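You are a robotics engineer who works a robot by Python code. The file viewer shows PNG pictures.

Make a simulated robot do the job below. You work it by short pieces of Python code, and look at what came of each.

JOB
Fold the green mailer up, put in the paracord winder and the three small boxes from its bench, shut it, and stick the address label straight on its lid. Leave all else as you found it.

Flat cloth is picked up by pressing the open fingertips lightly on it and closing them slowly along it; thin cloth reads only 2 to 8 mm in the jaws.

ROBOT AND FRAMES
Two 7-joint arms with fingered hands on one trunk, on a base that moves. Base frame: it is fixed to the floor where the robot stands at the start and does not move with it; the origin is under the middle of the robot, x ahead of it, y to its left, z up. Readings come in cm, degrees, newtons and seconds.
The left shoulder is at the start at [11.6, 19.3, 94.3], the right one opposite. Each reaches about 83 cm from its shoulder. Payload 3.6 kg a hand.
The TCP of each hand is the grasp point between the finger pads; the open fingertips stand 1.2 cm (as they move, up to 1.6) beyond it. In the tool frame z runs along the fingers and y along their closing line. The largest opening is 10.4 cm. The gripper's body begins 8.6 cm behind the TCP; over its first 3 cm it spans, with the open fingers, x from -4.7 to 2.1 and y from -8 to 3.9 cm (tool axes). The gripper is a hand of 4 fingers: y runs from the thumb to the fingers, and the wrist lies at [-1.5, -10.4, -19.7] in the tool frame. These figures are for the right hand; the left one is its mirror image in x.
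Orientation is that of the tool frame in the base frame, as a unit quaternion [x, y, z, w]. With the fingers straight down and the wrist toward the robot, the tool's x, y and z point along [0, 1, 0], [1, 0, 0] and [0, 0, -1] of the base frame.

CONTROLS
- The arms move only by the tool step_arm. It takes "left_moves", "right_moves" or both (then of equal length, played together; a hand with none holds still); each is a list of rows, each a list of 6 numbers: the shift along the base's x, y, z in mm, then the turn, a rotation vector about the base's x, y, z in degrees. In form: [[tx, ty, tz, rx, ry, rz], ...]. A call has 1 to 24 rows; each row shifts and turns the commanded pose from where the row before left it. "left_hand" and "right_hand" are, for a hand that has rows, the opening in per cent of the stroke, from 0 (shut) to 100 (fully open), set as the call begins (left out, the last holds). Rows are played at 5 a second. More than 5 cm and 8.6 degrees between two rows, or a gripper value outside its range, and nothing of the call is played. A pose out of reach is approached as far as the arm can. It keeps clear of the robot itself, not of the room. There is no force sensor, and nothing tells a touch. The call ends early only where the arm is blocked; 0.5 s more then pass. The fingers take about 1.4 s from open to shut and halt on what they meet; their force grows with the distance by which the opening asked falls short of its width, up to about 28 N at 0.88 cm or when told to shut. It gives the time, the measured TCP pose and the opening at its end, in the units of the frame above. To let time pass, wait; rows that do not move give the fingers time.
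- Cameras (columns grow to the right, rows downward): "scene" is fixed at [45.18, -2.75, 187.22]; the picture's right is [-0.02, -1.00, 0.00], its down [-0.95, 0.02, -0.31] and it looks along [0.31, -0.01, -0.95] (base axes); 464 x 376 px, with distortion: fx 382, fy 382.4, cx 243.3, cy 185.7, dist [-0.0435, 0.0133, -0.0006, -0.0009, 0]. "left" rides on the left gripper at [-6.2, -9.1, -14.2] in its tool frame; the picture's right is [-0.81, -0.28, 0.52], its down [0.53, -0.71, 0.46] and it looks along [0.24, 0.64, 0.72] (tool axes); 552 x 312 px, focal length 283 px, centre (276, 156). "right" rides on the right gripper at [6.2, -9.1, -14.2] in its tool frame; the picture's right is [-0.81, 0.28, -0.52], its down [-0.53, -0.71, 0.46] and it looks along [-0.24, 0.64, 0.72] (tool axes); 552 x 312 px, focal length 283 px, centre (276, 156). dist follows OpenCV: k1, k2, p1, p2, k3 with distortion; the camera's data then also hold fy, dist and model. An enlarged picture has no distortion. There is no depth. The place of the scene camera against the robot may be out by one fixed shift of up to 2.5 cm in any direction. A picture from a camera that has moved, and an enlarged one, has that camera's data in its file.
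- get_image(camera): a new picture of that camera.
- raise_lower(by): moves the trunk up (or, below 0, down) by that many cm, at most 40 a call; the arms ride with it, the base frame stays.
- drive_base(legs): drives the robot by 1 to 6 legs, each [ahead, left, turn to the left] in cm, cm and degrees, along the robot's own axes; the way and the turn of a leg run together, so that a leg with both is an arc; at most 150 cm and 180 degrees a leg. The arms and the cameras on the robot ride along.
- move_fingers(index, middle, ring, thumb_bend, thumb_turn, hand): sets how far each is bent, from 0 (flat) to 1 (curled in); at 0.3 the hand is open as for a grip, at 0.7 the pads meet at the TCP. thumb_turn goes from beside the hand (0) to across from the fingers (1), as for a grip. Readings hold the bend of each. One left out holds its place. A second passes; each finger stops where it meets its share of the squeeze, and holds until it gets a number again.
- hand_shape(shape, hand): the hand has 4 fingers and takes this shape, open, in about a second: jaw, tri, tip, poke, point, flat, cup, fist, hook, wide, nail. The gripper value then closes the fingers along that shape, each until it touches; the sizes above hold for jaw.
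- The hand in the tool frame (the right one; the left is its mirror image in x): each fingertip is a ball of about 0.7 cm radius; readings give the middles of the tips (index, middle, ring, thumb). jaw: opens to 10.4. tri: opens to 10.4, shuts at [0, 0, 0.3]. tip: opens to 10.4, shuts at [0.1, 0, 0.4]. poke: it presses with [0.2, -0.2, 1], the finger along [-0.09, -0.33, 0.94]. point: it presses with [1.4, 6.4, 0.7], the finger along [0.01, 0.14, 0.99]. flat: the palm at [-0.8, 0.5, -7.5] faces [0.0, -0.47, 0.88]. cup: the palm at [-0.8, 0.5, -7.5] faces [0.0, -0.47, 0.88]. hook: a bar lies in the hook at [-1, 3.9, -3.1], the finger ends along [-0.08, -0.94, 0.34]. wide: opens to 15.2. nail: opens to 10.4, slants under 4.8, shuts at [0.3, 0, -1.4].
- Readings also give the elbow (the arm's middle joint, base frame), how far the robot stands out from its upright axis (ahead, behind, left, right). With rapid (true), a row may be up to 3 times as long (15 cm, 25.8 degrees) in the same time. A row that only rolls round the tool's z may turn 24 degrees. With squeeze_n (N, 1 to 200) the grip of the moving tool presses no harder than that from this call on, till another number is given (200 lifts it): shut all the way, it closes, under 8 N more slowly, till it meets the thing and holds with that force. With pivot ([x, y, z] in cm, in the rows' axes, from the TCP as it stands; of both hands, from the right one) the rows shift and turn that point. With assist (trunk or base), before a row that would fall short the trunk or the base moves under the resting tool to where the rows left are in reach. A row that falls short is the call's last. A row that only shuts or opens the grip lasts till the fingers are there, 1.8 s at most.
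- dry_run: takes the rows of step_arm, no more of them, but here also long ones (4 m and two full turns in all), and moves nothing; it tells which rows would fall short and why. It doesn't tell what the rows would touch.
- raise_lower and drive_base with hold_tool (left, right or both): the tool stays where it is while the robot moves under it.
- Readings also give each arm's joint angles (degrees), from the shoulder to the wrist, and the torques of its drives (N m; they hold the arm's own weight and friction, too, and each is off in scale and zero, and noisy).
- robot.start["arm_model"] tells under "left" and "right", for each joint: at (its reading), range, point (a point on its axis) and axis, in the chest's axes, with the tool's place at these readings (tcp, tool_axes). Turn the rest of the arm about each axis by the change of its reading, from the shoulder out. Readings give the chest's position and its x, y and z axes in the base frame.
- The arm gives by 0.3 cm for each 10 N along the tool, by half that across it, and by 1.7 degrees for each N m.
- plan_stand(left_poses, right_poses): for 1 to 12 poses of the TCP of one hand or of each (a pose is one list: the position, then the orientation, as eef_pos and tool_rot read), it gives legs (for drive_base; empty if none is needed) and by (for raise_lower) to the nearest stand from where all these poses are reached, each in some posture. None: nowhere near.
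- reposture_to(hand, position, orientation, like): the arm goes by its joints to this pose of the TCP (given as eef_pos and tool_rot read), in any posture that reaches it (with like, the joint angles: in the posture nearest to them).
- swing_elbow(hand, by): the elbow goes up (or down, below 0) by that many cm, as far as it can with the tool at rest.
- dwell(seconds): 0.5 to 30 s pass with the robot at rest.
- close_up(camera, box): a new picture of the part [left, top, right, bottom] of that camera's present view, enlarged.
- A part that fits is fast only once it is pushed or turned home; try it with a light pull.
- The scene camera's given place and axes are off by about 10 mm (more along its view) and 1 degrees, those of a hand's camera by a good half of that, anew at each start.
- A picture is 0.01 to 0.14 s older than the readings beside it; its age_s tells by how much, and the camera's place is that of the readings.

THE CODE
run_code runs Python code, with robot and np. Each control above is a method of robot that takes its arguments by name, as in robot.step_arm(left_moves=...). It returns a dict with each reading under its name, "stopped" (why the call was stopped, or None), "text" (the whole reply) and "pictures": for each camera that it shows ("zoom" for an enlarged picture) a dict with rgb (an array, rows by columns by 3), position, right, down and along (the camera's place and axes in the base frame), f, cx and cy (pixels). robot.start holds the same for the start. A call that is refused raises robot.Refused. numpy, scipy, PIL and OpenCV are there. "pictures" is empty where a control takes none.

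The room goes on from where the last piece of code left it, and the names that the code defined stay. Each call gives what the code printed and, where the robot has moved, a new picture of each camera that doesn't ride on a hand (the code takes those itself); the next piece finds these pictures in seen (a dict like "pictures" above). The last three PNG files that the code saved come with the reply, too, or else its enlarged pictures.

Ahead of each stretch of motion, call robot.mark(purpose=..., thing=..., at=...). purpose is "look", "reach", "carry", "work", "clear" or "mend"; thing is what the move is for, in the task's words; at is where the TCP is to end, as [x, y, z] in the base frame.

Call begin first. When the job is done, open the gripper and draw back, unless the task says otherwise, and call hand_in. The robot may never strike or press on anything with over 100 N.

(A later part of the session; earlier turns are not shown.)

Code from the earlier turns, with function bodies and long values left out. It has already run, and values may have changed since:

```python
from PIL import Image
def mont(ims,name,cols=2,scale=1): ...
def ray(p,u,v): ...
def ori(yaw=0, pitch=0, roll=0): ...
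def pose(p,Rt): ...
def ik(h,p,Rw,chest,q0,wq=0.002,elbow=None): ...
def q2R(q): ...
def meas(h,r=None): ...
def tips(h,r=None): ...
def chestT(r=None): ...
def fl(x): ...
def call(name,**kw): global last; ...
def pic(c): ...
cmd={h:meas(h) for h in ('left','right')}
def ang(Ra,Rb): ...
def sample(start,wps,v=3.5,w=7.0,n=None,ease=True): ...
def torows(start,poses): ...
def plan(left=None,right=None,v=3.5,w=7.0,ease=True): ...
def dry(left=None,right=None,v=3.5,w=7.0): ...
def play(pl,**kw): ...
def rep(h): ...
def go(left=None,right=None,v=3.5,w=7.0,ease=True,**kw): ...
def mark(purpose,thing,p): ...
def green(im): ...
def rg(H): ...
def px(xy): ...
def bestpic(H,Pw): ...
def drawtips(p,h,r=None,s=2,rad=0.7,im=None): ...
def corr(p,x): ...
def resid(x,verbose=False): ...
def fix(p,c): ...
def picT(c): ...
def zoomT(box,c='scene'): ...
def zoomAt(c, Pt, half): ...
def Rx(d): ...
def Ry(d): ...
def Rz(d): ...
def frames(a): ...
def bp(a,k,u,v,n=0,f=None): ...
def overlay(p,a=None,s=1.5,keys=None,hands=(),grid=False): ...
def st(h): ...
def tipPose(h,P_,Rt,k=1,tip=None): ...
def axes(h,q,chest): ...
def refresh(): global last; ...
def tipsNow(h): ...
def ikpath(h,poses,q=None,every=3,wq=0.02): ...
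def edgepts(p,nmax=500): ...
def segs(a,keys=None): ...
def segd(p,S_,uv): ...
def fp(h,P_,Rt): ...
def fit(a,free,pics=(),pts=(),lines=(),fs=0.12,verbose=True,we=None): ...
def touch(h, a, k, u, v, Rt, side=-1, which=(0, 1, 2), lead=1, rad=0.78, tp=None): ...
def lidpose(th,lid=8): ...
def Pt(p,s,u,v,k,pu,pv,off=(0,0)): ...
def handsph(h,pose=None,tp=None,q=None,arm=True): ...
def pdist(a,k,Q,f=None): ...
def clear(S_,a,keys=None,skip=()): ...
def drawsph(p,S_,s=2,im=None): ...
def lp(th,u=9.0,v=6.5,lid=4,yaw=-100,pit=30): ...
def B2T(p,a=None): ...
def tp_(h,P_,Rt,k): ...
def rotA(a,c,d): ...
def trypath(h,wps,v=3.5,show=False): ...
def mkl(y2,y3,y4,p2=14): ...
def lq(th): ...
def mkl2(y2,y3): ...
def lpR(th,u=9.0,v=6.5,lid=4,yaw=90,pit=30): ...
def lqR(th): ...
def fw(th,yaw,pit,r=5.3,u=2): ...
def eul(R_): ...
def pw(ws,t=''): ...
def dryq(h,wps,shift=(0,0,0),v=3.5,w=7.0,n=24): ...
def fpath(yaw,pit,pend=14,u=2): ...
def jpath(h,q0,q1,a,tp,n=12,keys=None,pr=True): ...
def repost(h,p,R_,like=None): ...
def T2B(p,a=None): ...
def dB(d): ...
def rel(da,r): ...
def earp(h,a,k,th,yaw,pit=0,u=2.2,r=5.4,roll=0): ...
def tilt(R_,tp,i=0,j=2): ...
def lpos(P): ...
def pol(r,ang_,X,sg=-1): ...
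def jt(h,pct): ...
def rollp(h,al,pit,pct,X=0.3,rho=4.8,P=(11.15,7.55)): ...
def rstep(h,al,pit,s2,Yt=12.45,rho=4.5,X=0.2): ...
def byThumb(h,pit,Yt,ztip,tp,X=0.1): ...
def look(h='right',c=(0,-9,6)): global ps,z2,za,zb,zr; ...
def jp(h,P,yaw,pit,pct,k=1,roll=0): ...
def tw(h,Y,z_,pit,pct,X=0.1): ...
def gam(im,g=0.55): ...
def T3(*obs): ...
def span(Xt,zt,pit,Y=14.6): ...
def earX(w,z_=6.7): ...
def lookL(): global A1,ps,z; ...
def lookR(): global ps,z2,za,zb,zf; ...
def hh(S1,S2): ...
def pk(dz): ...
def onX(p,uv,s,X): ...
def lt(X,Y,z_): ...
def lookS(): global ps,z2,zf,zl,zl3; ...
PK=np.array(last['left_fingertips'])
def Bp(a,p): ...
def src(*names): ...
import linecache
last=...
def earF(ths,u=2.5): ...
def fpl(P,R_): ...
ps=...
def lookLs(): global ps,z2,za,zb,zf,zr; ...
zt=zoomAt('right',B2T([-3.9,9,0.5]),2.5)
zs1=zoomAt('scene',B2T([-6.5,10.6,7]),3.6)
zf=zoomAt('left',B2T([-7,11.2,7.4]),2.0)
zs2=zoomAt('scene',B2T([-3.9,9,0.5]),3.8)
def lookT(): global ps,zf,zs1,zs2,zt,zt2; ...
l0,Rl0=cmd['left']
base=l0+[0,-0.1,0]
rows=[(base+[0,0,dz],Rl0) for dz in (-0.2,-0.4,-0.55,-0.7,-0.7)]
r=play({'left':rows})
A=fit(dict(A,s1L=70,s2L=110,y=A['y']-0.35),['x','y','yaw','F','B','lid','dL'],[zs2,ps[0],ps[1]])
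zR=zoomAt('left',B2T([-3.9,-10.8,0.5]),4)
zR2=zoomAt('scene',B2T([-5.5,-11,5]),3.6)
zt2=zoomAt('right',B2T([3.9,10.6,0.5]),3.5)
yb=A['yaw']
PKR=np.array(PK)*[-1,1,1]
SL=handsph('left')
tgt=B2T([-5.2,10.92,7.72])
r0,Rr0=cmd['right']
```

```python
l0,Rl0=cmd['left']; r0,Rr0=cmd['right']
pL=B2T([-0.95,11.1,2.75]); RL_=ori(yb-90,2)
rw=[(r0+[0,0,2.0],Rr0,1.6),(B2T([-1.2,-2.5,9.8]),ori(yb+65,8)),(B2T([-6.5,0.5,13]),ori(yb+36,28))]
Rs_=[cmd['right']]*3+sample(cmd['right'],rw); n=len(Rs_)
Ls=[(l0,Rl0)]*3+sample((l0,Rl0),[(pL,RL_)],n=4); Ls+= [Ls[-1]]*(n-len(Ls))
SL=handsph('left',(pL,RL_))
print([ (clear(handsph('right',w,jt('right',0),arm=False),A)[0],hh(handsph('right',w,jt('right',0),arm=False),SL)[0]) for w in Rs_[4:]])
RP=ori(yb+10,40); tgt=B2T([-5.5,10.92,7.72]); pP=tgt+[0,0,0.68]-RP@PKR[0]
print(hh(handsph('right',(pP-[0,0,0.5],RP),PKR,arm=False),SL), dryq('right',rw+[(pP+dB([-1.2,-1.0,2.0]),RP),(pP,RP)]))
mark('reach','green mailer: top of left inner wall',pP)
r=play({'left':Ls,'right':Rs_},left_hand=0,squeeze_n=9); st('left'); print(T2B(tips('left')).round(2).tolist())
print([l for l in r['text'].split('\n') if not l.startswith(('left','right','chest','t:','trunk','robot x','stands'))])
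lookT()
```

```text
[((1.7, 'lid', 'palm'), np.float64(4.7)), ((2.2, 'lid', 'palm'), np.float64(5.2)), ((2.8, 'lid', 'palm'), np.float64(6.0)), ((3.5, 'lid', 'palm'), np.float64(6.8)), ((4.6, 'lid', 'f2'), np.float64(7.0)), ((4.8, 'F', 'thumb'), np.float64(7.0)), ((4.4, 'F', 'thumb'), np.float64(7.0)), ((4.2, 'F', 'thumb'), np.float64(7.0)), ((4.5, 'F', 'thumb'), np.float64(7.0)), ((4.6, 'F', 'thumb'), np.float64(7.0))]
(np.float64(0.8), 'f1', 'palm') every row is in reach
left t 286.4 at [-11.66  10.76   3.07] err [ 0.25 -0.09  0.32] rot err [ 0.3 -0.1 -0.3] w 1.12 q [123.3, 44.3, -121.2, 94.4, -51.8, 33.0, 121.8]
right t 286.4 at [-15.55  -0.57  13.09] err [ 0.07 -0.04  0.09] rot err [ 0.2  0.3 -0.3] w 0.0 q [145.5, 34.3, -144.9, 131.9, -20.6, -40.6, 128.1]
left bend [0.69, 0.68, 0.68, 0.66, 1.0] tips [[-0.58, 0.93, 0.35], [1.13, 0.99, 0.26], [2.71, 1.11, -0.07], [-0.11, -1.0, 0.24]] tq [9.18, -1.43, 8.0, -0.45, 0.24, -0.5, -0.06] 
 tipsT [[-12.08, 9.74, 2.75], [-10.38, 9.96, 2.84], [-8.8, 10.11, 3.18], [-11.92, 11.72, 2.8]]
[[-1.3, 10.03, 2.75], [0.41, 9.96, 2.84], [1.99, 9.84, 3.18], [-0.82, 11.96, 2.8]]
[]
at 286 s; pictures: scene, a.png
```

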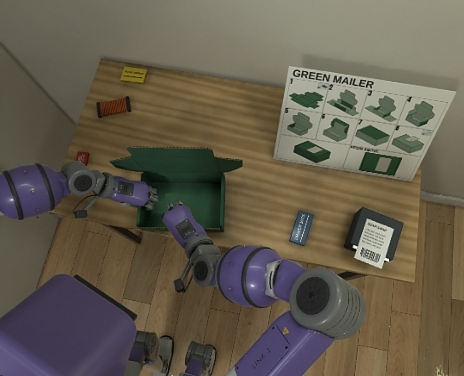

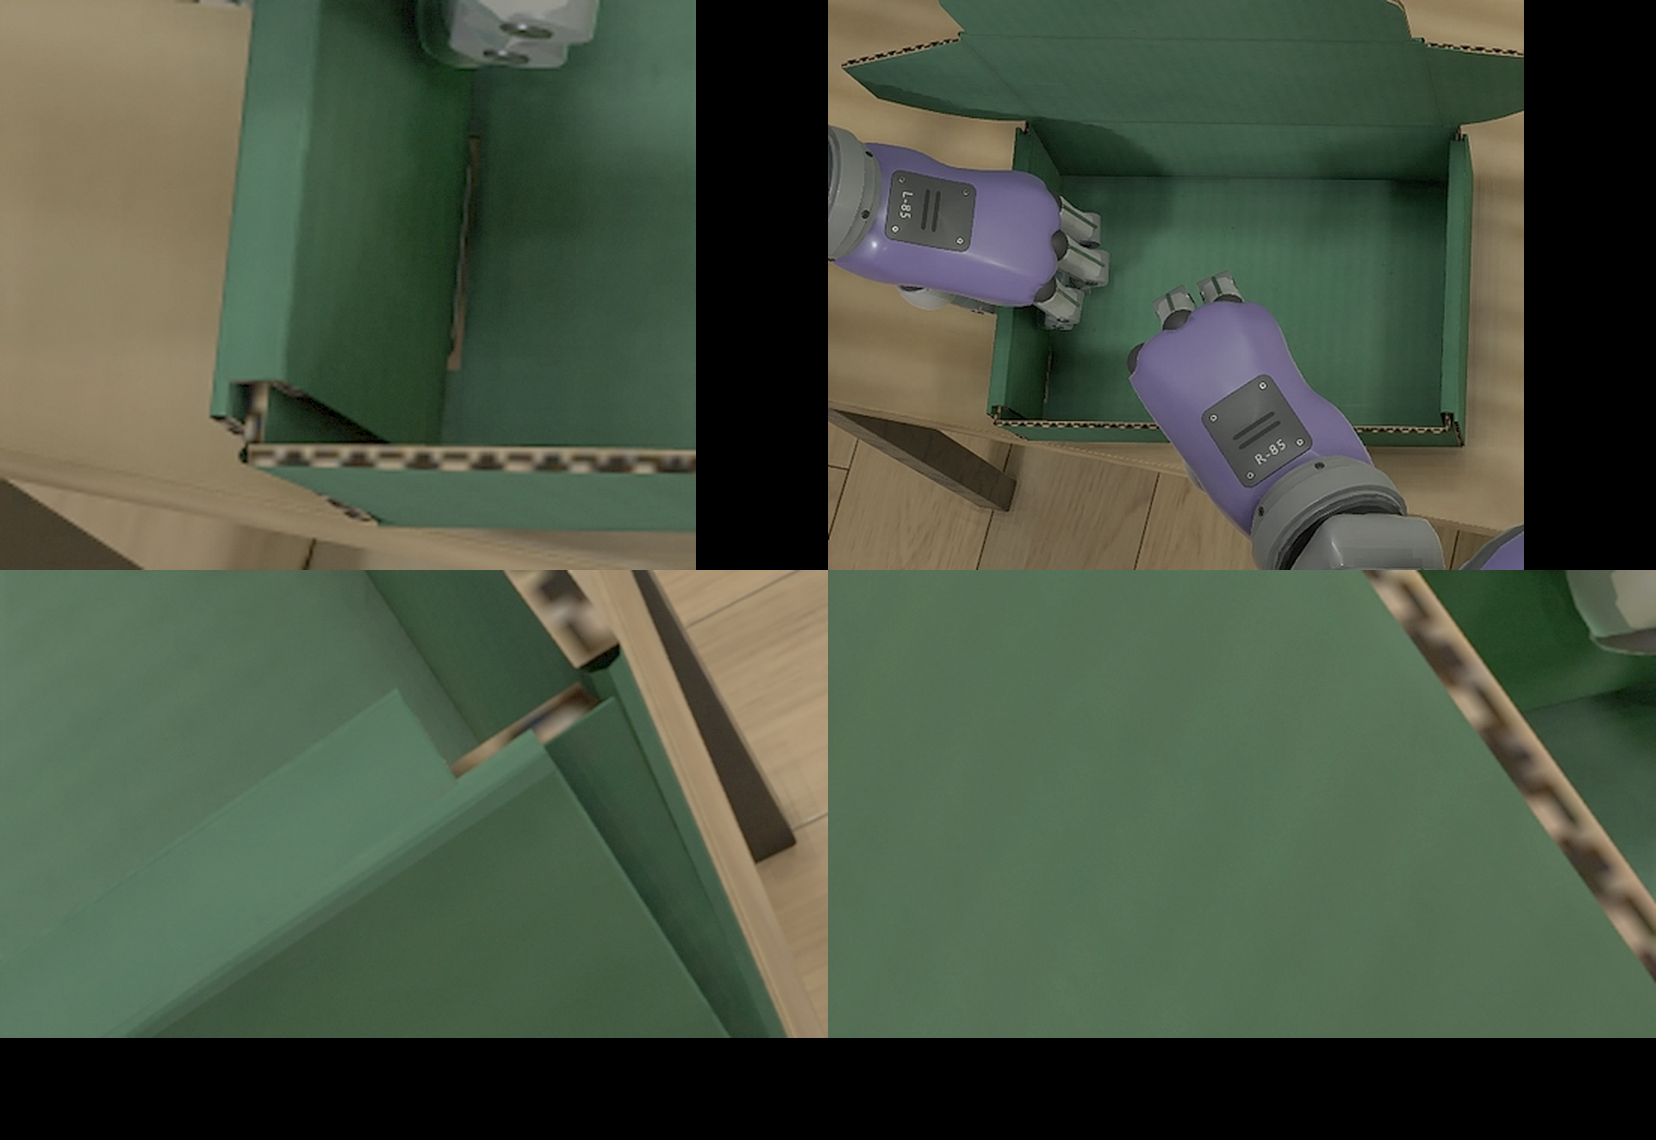

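```python
A=fit(dict(A),['x','y','yaw','F','B','lid','dL','dR'],[zs2,ps[0],ps[1]])
for nm,o in (('s2',[(zs1,(270,382),1.5),(zf,(398,120),1.5)]),('s1',[(zs1,(232,383),1.5),(zf,(457,208),1.5)]),('outer top',[(zs1,(228,416),1.5),(zf,(533,160),1.5)])):
    P,e=T3(*o); print(nm,T2B(P).round(2),e)
    if nm=='s2': S2=P
zR=zoomAt('scene',B2T([-6.5,-11,6]),3.6); zL=zoomAt('scene',B2T([-6.5,11,6]),3.6); zq=zoomAt('right',B2T([-7,11,7.4]),2.5); zq2=zoomAt('left',B2T([-7,-11,7.4]),2.5)
mont([gam(overlay(zL,None,1.5)),gam(overlay(zR,None,1.5)),gam(overlay(zq,None,1.5)),gam(overlay(zq2,None,1.5))],'a.png')
```

```text
{'x': -9.04, 'y': -0.13, 'yaw': 10.66, 'F': 87.84, 'B': 84.2, 'lid': 11.0, 'dL': 6.11, 'dR': 1.54} median res 0.047 n 840
s2 [-7.1  10.98  7.59] [0.02, 0.02]
s1 [-7.08 11.5   7.37] [0.0, 0.0]
outer top [-7.5  11.51  7.37] [0.01, 0.01]
at 286 s; pictures: a.png
```

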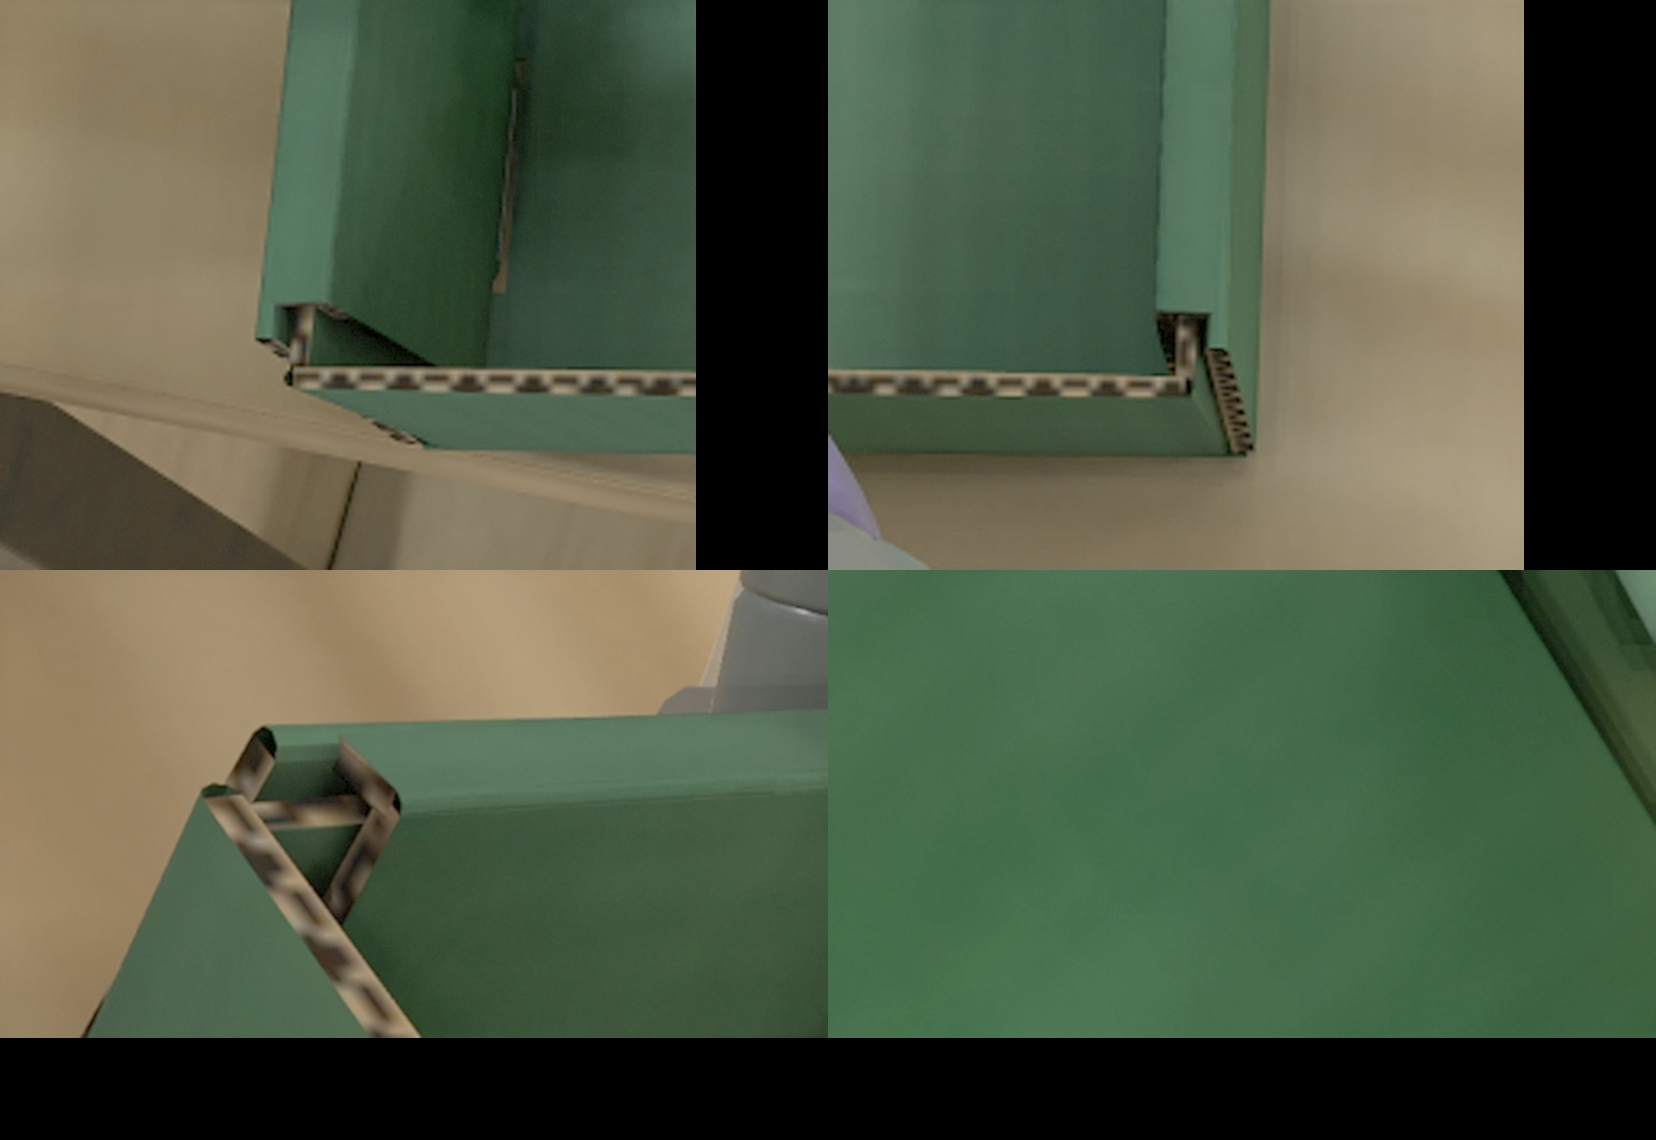

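```python
yb=A['yaw']
r=call('hand_shape',hand='right',shape='poke'); st('right')
PKR=np.array(last['right_fingertips'],float); SL=handsph('left')
tgt=S2+dB([1.55,0.03,0]); print(T2B(tgt),tgt)
RP=ori(yb+10,40)
def pkr(dz): return tgt+[0,0,0.70+dz]-RP@PKR[0],RP
S_=handsph('right',pkr(-0.4),PKR,arm=False); print(hh(S_,SL),clear(S_,A)[:4])
rw=[(pkr(1.8)[0]+dB([-1.5,-1.2,0.5]),RP,3),pkr(0.6)+(1.2,)]
t=dryq('right',rw+[pkr(-1.0)]); print(t)
if t.startswith('every') and hh(S_,SL)[0]>0.3:
    r=go(right=rw); print(T2B(tips('right')).round(2)); rep('left')
    ps=[picT(c) for c in ('left','right')]
    zs1=zoomAt('scene',B2T([-5.5,10.6,8]),5); zf=zoomAt('left',B2T([-6,11.2,8]),3); zq=zoomAt('right',B2T([-6,11,8]),4)
    mont([gam(overlay(zs1,None,1.5,hands=['right'])),gam(overlay(zoomAt('scene',B2T([-4,5,8]),20),None,1.5),.7),gam(overlay(zf,None,1.5,hands=['right'])),gam(overlay(zq,None,1.5,hands=['right']))],'a.png')
```

```text
right bend [0.7, 0.91, 0.92, 1.0, 0.93] tips [[0.18, 0.38, 0.43], [-0.95, -0.47, -4.32], [-2.46, -0.68, -5.03], [1.17, 0.24, -3.77]] tq [9.55, -0.83, 6.97, 0.43, -0.3, -0.9, 0.04] 
 tipsT [[-15.28, -0.02, 12.89], [-16.54, -2.96, 16.68], [-15.82, -4.39, 17.2], [-17.44, -0.84, 16.54]]
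[-5.55 11.01  7.59] [-16.52   9.67   7.59]
(np.float64(1.7), 'f1', 'palm') [(-0.6, 'iL', 'f0'), (-0.6, 'sL', 'f0'), (-0.0, 'oL', 'f0'), (0.2, 'eFL', 'f0')]
every row is in reach
right t 290.0 at [-16.95   9.36   9.02] err [0.04 0.06 0.05] rot err [-0.   0.1  0.1] w 0.0 q [108.5, 12.7, -121.1, 123.8, -13.3, -93.2, 112.1]
[[-5.82 11.02  8.91]
 [-9.11  9.46 12.39]
 [-9.61  7.62 12.77]
 [-8.9  10.87 11.98]]
left t 290.0 at [-11.65  10.87   3.09] err [0.26 0.01 0.34] rot err [ 0.3 -0.  -0.3] w 1.35 q [122.7, 44.2, -121.2, 94.1, -51.6, 32.8, 121.5]
at 290 s; pictures: scene, a.png
```

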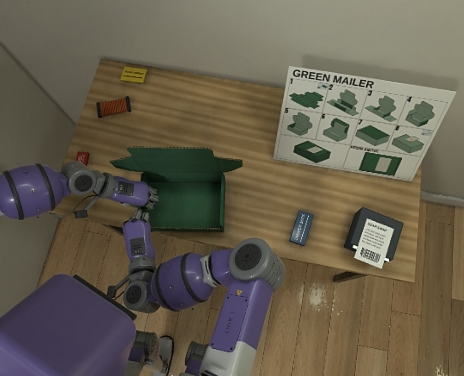

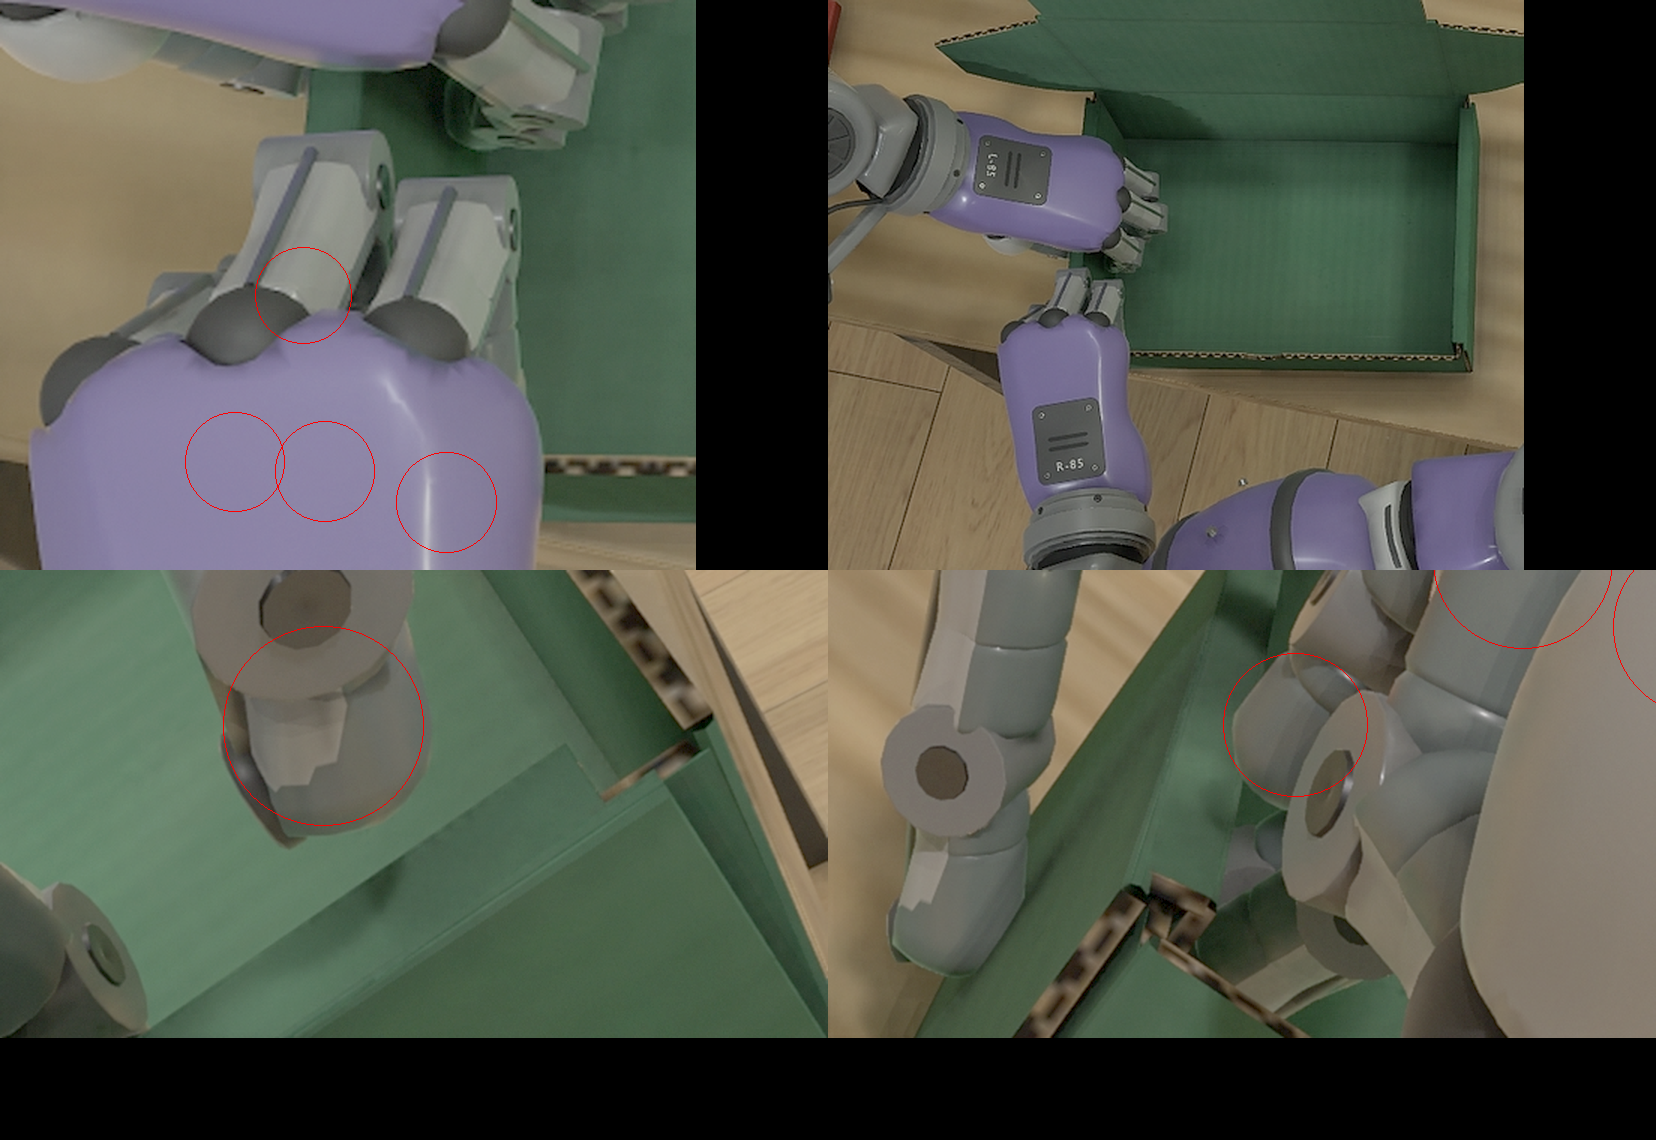

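```python
l0,Rl0=cmd['left']; r0,Rr0=cmd['right']
mark('work','green mailer: press top of left inner wall down',r0+[0,0,-1.6])
Rs_=[(r0+dB(d),Rr0) for d in ([0.25,0.05,-0.45],[0.35,0.06,-0.8],[0.35,0.06,-1.1],[0.35,0.06,-1.35],[0.35,0.06,-1.55],[0.35,0.06,-1.65],[0.35,0.06,-1.65])]
r=play({'right':Rs_,'left':[(l0+[0.1,0,0.15],Rl0)]*7},left_hand=0,squeeze_n=12); print(T2B(tips('right')).round(2)[0]); st('left'); st('right')
print([l for l in r['text'].split('\n') if not l.startswith(('left','right','chest','t:','trunk','robot x','stands'))])
ps=[picT(c) for c in ('left','right')]
zs1=zoomAt('scene',B2T([5.5,10.6,5]),4); zf=zoomAt('left',B2T([-6.5,11.2,7.6]),2.2); zq=zoomAt('right',B2T([-7,11,7.4]),2); z2=zoomAt('scene',B2T([0,0,5]),20)
mont([gam(overlay(zs1,None,1.5)),gam(overlay(z2,None,1.5),.7),gam(overlay(zf,None,1.5,hands=['right'])),gam(overlay(zq,None,1.5,hands=['right']))],'a.png')
```

```text
right t 291.9 at [-16.74   9.54   7.93] err [-0.09  0.12  0.61] rot err [ 0.6 -0.5  0.4] w 0.0 q [106.7, 12.4, -121.9, 121.8, -15.7, -92.4, 112.8]
left t 291.9 at [-11.73  10.87   3.08] err [0.08 0.01 0.18] rot err [ 0.4 -0.2 -0.2] w 0.97 q [122.8, 44.2, -121.1, 94.0, -51.6, 33.0, 121.4]
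[-5.17 11.18  7.91]
left bend [0.69, 0.69, 0.68, 0.67, 1.0] tips [[-0.58, 0.93, 0.35], [1.08, 0.99, 0.2], [2.71, 1.11, -0.07], [0.01, -0.97, 0.18]] tq [10.19, -1.5, 8.86, 0.6, 0.55, 0.14, 0.04] 
 tipsT [[-12.15, 9.85, 2.75], [-10.5, 10.06, 2.91], [-8.88, 10.22, 3.19], [-11.88, 11.82, 2.87]]
right bend [0.68, 0.93, 0.95, 1.0, 1.0] tips [[0.14, 0.48, 0.44], [-0.76, -0.35, -4.69], [-2.49, -0.73, -5.5], [0.59, -0.27, -4.08]] tq [5.72, 0.98, 2.12, 0.8, 1.76, 0.41, -0.17] 
 tipsT [[-16.19, 9.91, 7.91], [-19.56, 7.62, 11.26], [-19.69, 5.71, 11.61], [-19.62, 9.05, 10.85]]
[]
at 292 s; pictures: scene, a.png
```

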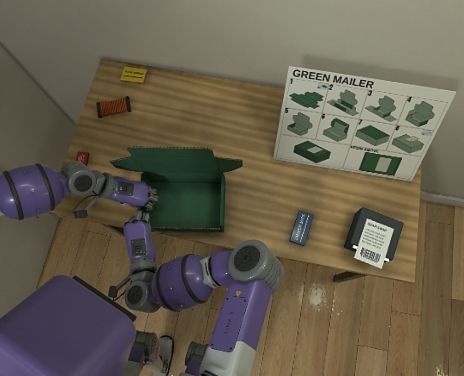

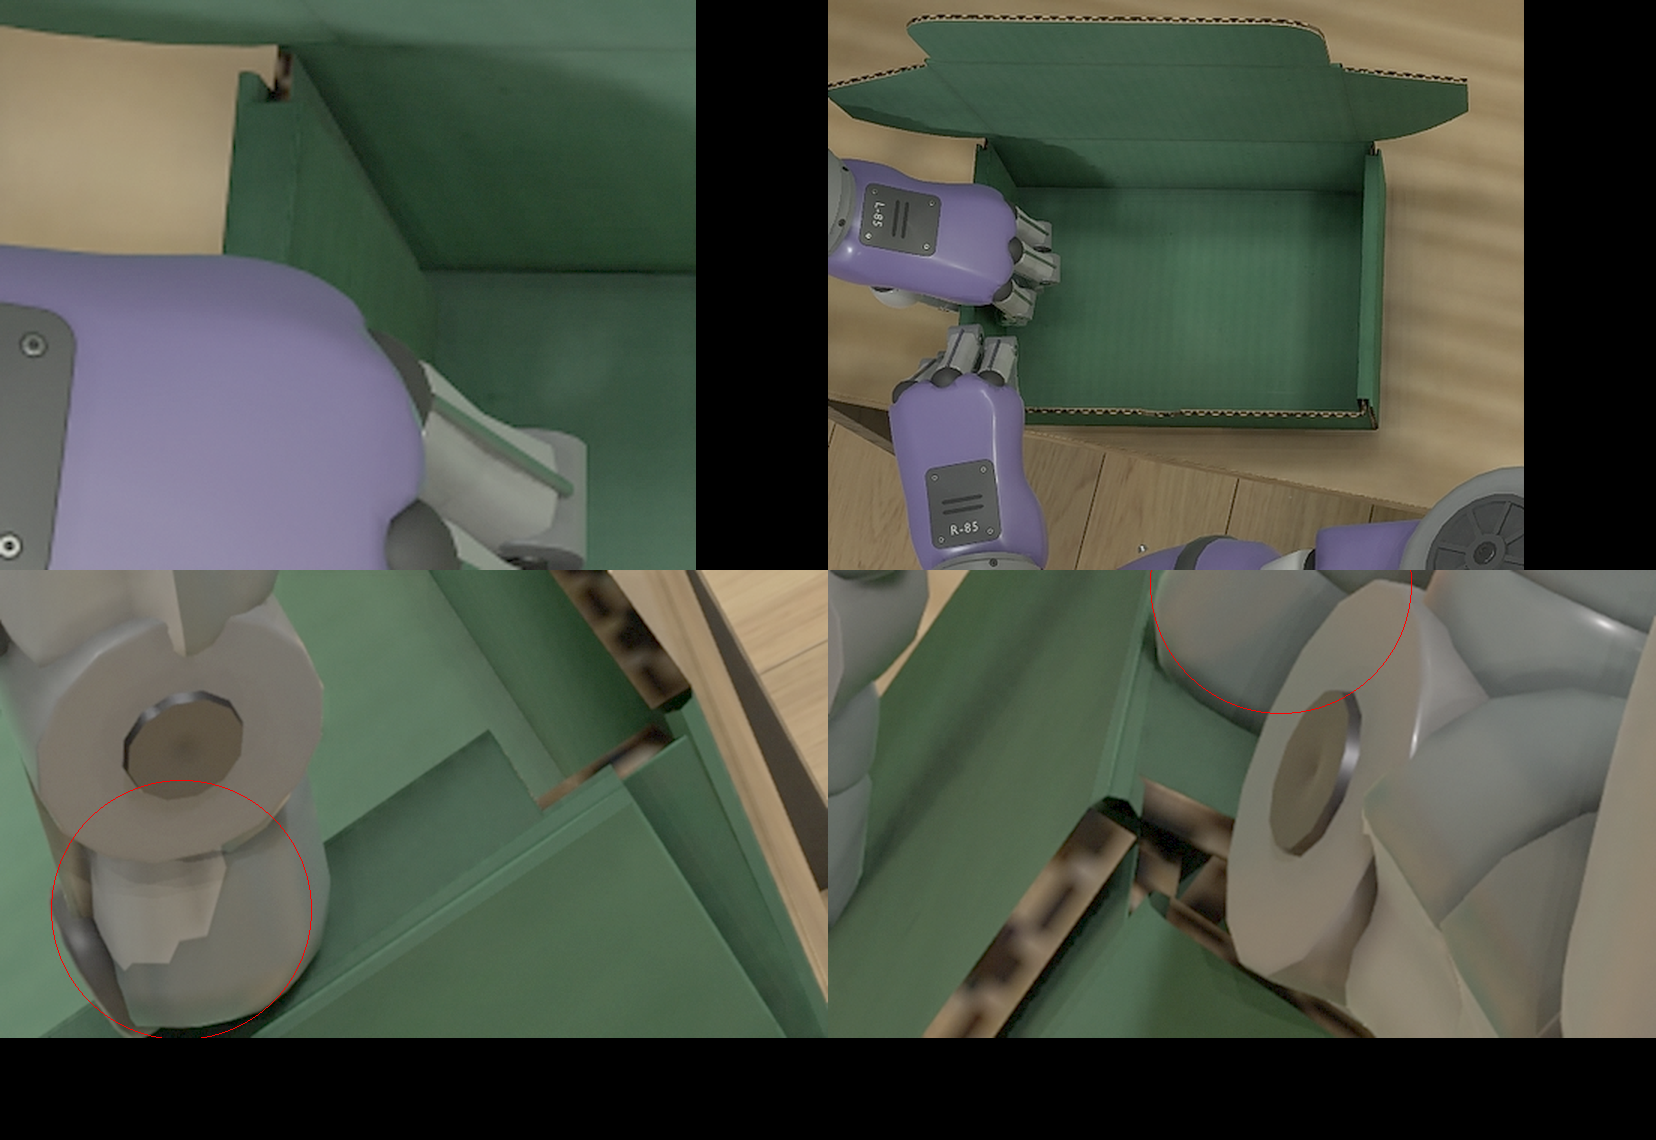

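```python
A=fit(dict(A,s1L=80,s2L=100),['x','y','yaw','F','B','lid'],[z2,ps[0],ps[1]])
a1=onX(zf,(488,160),1.5,-7.08); a2=onX(zf,(541,243),1.5,-7.08); a3=onX(zf,(611,193),1.5,-7.5)
print(a1.round(2),a2.round(2),a3.round(2),np.linalg.norm(a1-a2))
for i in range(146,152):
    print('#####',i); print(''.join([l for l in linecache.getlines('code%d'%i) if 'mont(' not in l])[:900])
```

```text
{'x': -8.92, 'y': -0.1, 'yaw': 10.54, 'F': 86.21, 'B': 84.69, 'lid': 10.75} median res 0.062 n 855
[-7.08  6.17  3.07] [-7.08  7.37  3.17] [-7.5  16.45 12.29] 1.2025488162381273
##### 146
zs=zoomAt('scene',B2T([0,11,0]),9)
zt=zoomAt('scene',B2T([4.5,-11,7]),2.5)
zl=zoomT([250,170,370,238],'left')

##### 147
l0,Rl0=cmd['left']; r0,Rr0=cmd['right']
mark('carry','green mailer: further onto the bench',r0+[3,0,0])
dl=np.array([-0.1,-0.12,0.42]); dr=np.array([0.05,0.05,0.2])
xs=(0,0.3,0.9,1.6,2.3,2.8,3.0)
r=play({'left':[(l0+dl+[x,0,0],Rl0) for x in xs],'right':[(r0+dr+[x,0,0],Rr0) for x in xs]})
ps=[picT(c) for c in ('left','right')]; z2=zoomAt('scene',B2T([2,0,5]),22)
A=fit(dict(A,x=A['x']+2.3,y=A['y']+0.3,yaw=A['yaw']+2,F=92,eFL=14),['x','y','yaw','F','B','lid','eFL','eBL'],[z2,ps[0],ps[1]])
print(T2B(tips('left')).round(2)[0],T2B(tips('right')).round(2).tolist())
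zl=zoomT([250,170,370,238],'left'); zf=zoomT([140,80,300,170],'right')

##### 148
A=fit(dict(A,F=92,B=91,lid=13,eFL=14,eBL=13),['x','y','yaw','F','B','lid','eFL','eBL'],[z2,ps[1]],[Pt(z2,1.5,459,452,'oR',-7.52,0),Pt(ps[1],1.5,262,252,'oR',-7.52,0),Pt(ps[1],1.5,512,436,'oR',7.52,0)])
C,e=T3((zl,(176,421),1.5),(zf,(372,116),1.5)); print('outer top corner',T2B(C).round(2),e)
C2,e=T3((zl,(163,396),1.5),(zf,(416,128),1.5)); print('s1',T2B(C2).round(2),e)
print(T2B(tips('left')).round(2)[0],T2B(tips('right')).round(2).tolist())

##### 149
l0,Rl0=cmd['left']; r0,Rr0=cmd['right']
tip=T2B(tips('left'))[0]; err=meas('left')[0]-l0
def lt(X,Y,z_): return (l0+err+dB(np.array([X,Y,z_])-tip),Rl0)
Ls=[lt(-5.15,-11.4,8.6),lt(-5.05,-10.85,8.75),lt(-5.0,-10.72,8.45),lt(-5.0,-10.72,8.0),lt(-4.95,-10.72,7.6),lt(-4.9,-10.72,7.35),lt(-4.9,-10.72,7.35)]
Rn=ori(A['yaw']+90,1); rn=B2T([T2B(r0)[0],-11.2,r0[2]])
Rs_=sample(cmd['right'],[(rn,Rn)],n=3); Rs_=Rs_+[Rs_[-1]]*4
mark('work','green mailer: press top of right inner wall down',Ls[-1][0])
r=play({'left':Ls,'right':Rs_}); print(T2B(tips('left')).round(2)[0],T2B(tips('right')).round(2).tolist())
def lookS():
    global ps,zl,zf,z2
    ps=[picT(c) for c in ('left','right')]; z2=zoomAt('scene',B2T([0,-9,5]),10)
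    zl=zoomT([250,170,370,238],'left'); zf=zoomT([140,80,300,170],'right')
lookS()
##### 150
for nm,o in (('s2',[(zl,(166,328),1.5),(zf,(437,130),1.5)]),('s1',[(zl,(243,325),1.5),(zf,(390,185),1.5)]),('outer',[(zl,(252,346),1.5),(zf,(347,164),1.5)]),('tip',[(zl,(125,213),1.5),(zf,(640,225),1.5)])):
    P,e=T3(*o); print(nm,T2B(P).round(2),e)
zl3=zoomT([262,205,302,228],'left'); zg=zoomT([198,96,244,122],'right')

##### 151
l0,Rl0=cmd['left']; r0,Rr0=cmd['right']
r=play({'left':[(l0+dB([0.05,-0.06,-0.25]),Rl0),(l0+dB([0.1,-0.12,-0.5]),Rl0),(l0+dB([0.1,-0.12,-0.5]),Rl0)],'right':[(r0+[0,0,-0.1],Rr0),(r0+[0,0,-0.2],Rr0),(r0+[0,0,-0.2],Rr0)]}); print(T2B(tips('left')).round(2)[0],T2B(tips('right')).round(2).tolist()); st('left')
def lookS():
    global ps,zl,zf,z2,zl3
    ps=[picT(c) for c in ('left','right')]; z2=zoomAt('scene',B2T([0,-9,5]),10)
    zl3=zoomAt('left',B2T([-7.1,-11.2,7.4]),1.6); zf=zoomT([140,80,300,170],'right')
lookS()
at 292 s; pictures: none, as the robot has not moved
```

```python
print(T2B(zq['position']))
a1=onX(zq,(315,205),1.5,-7.08); a2=onX(zq,(404,247),1.5,-7.08); print(a1.round(2),a2.round(2),'slope',np.degrees(np.arctan2(a2[2]-a1[2],a1[1]-a2[1])))
P,e=T3((zq,(315,205),1.5),(zf,(541,243),1.5)); print(T2B(P),e)
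o,d=ray(zf,488/1.5,160/1.5); 
for t_ in np.arange(12,15,0.2):
    Q=o+d*t_
    if abs(np.linalg.norm(Q-P)-0.6)<0.15: print(T2B(Q).round(2),np.linalg.norm(Q-P).round(2))
Image.fromarray(gam(overlay(zoomAt('right',B2T([-7,11.2,7.3]),1.2),None,2))).save('a.png')
```

```text
[-22.9   13.93  12.62]
[-7.08 11.44  7.2 ] [-7.08 10.96  7.27] slope 9.062195718333552
[-7.17 11.44  7.24] [0.01, 0.01]
[-7.19 11.32  7.86] 0.64
[-7.18 11.18  7.73] 0.56
[-7.18 11.03  7.59] 0.54
[-7.18 10.89  7.45] 0.6
[-7.17 10.74  7.32] 0.71
at 292 s; pictures: a.png
```

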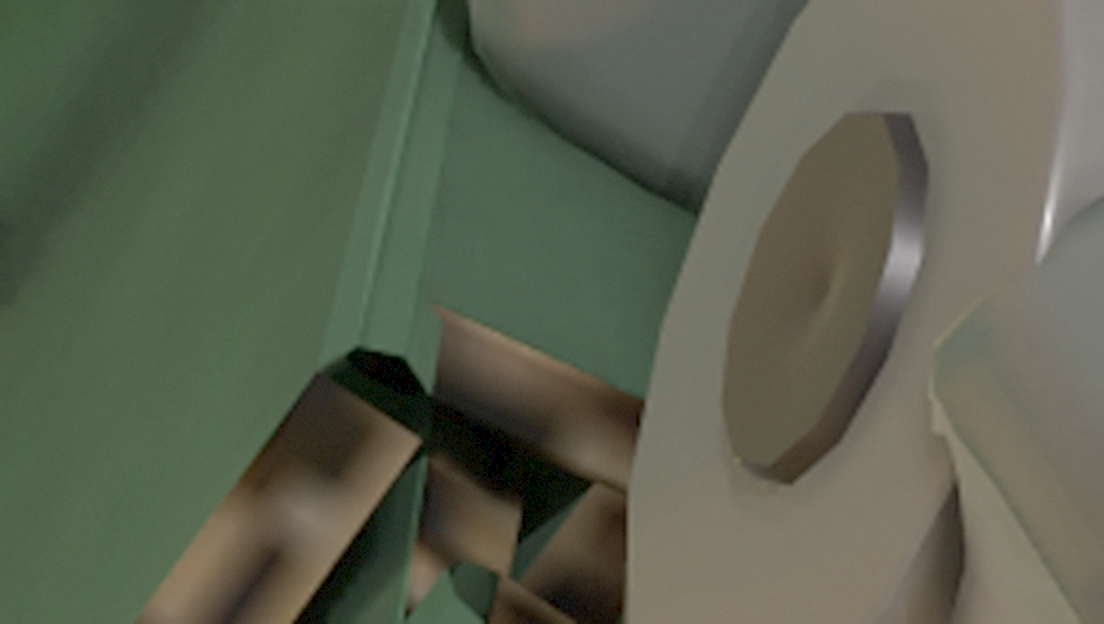

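```python
l0,Rl0=cmd['left']; r0,Rr0=cmd['right']
Rs_=[(r0+dB(d),Rr0) for d in ([0.03,-0.15,-0.2],[0.06,-0.3,-0.4],[0.06,-0.35,-0.45],[0.06,-0.35,-0.45])]
r=play({'right':Rs_}); print(T2B(tips('right')).round(2)[0]); st('right'); rep('left')
ps=[picT(c) for c in ('left','right')]
zf=zoomAt('left',B2T([-6.5,11.2,7.6]),2.2); zq=zoomAt('right',B2T([-7,11.2,7.3]),1.5); z2=zoomAt('scene',B2T([0,0,5]),20); zs1=zoomAt('scene',B2T([5.5,10.6,5]),4)
mont([gam(overlay(zs1,None,1.5)),gam(overlay(z2,None,1.5),.7),gam(overlay(zf,None,1.5,hands=['right'])),gam(overlay(zq,None,1.5,hands=['right']))],'a.png')
```

```text
right t 292.9 at [-16.66   9.3    7.85] err [-0.12  0.21  0.98] rot err [ 0.9 -0.9  0.4] w 0.0 q [106.6, 13.0, -122.1, 121.9, -16.6, -92.0, 113.1]
[-5.42 10.96  7.71]
right bend [0.7, 0.93, 0.95, 1.0, 1.0] tips [[0.22, 0.3, 0.45], [-0.76, -0.35, -4.69], [-2.49, -0.73, -5.5], [0.59, -0.27, -4.08]] tq [3.64, 2.83, -1.8, -0.09, 3.4, 0.56, -0.39] 
 tipsT [[-16.25, 9.69, 7.71], [-19.5, 7.35, 11.15], [-19.64, 5.44, 11.49], [-19.55, 8.78, 10.75]]
left t 292.9 at [-11.73  10.87   3.06] err [0.08 0.01 0.16] rot err [ 0.3 -0.2 -0.2] w 0.97 q [122.7, 44.1, -121.1, 93.9, -51.5, 33.0, 121.4]
at 293 s; pictures: scene, a.png
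```

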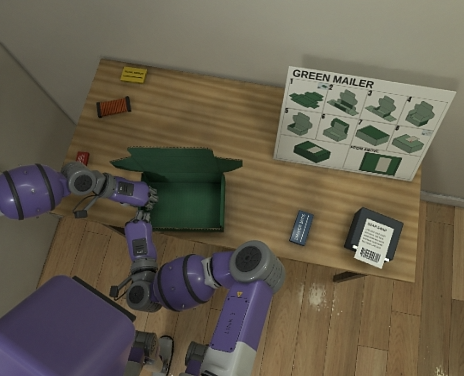

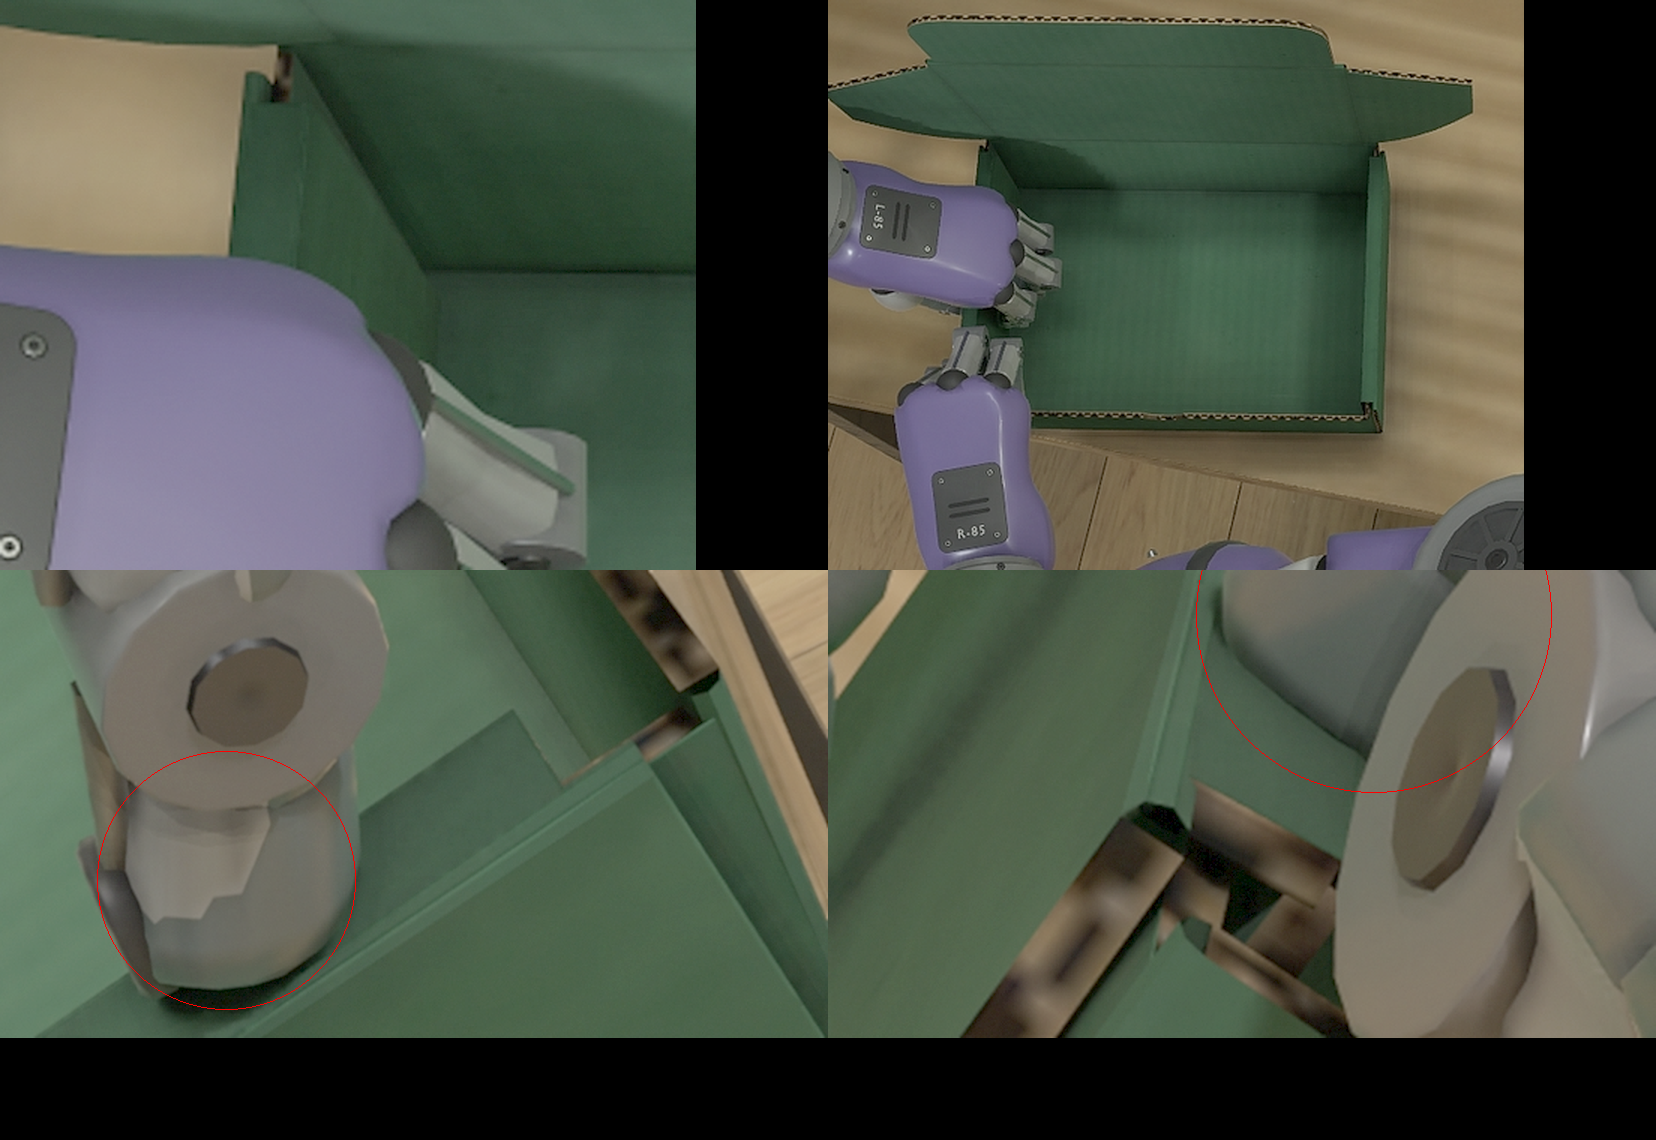

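```python
IT={'fire':[-0.5,34.5,1],'wind':[21.5,29.5,1],'mirror':[31,26.5,1],'bits':[-9,-34,1]}
ZI={k:zoomAt('scene',np.array(v,float),8) for k,v in IT.items()}
mont([gam(overlay(ZI[k],None,1.7),0.8) for k in IT],'a.png')
print(last['text'][:1500])
```

```text
t: 292.9
left_eef_pos: [74.1, 25.25, 83.26]
left_tool_rot: [1.0, -0.027, 0.002, 0.015]
left_width: 0.97
left_shape: jaw
left_bend: [0.68, 0.69, 0.68, 0.67, 1.0]
left_fingertips: [[-0.52, 1.02, 0.31], [0.93, 1.1, 0.31], [2.71, 1.11, -0.07], [-0.15, -0.88, 0.19]]
left_joint angles: [122.7, 44.1, -121.1, 93.9, -51.5, 33.0, 121.4]
left_joint torques: [9.81, -1.2, 8.71, 0.49, 0.6, 0.41, 0.03]
left_elbow: [61.18, 57.3, 116.35]
right_eef_pos: [68.95, 24.78, 88.05]
right_tool_rot: [0.612, 0.709, 0.269, 0.226]
right_width: 0.0
right_shape: poke
right_bend: [0.7, 0.93, 0.95, 1.0, 1.0]
right_fingertips: [[0.22, 0.3, 0.45], [-0.76, -0.35, -4.69], [-2.49, -0.73, -5.5], [0.59, -0.27, -4.08]]
right_joint angles: [106.6, 13.0, -122.1, 121.9, -16.6, -92.0, 113.1]
right_joint torques: [3.64, 2.83, -1.8, -0.09, 3.4, 0.56, -0.39]
right_elbow: [53.19, -5.69, 107.77]
right joints allow a turn about the tool's z of: [100.0, -210.0]
trunk travel left (down, up): [-39.4, 14.2]
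robot x, y, heading: [21.86, 25.59, -12.6]
stands out: [55.6, 26.0, 46.9, 31.1]
chest position: [27.45, 24.33, 116.95]
chest axes: [[0.8568, -0.1895, -0.4795], [0.216, 0.9764, 0.0001], [0.4682, -0.1036, 0.8775]]
at 293 s; pictures: a.png
```

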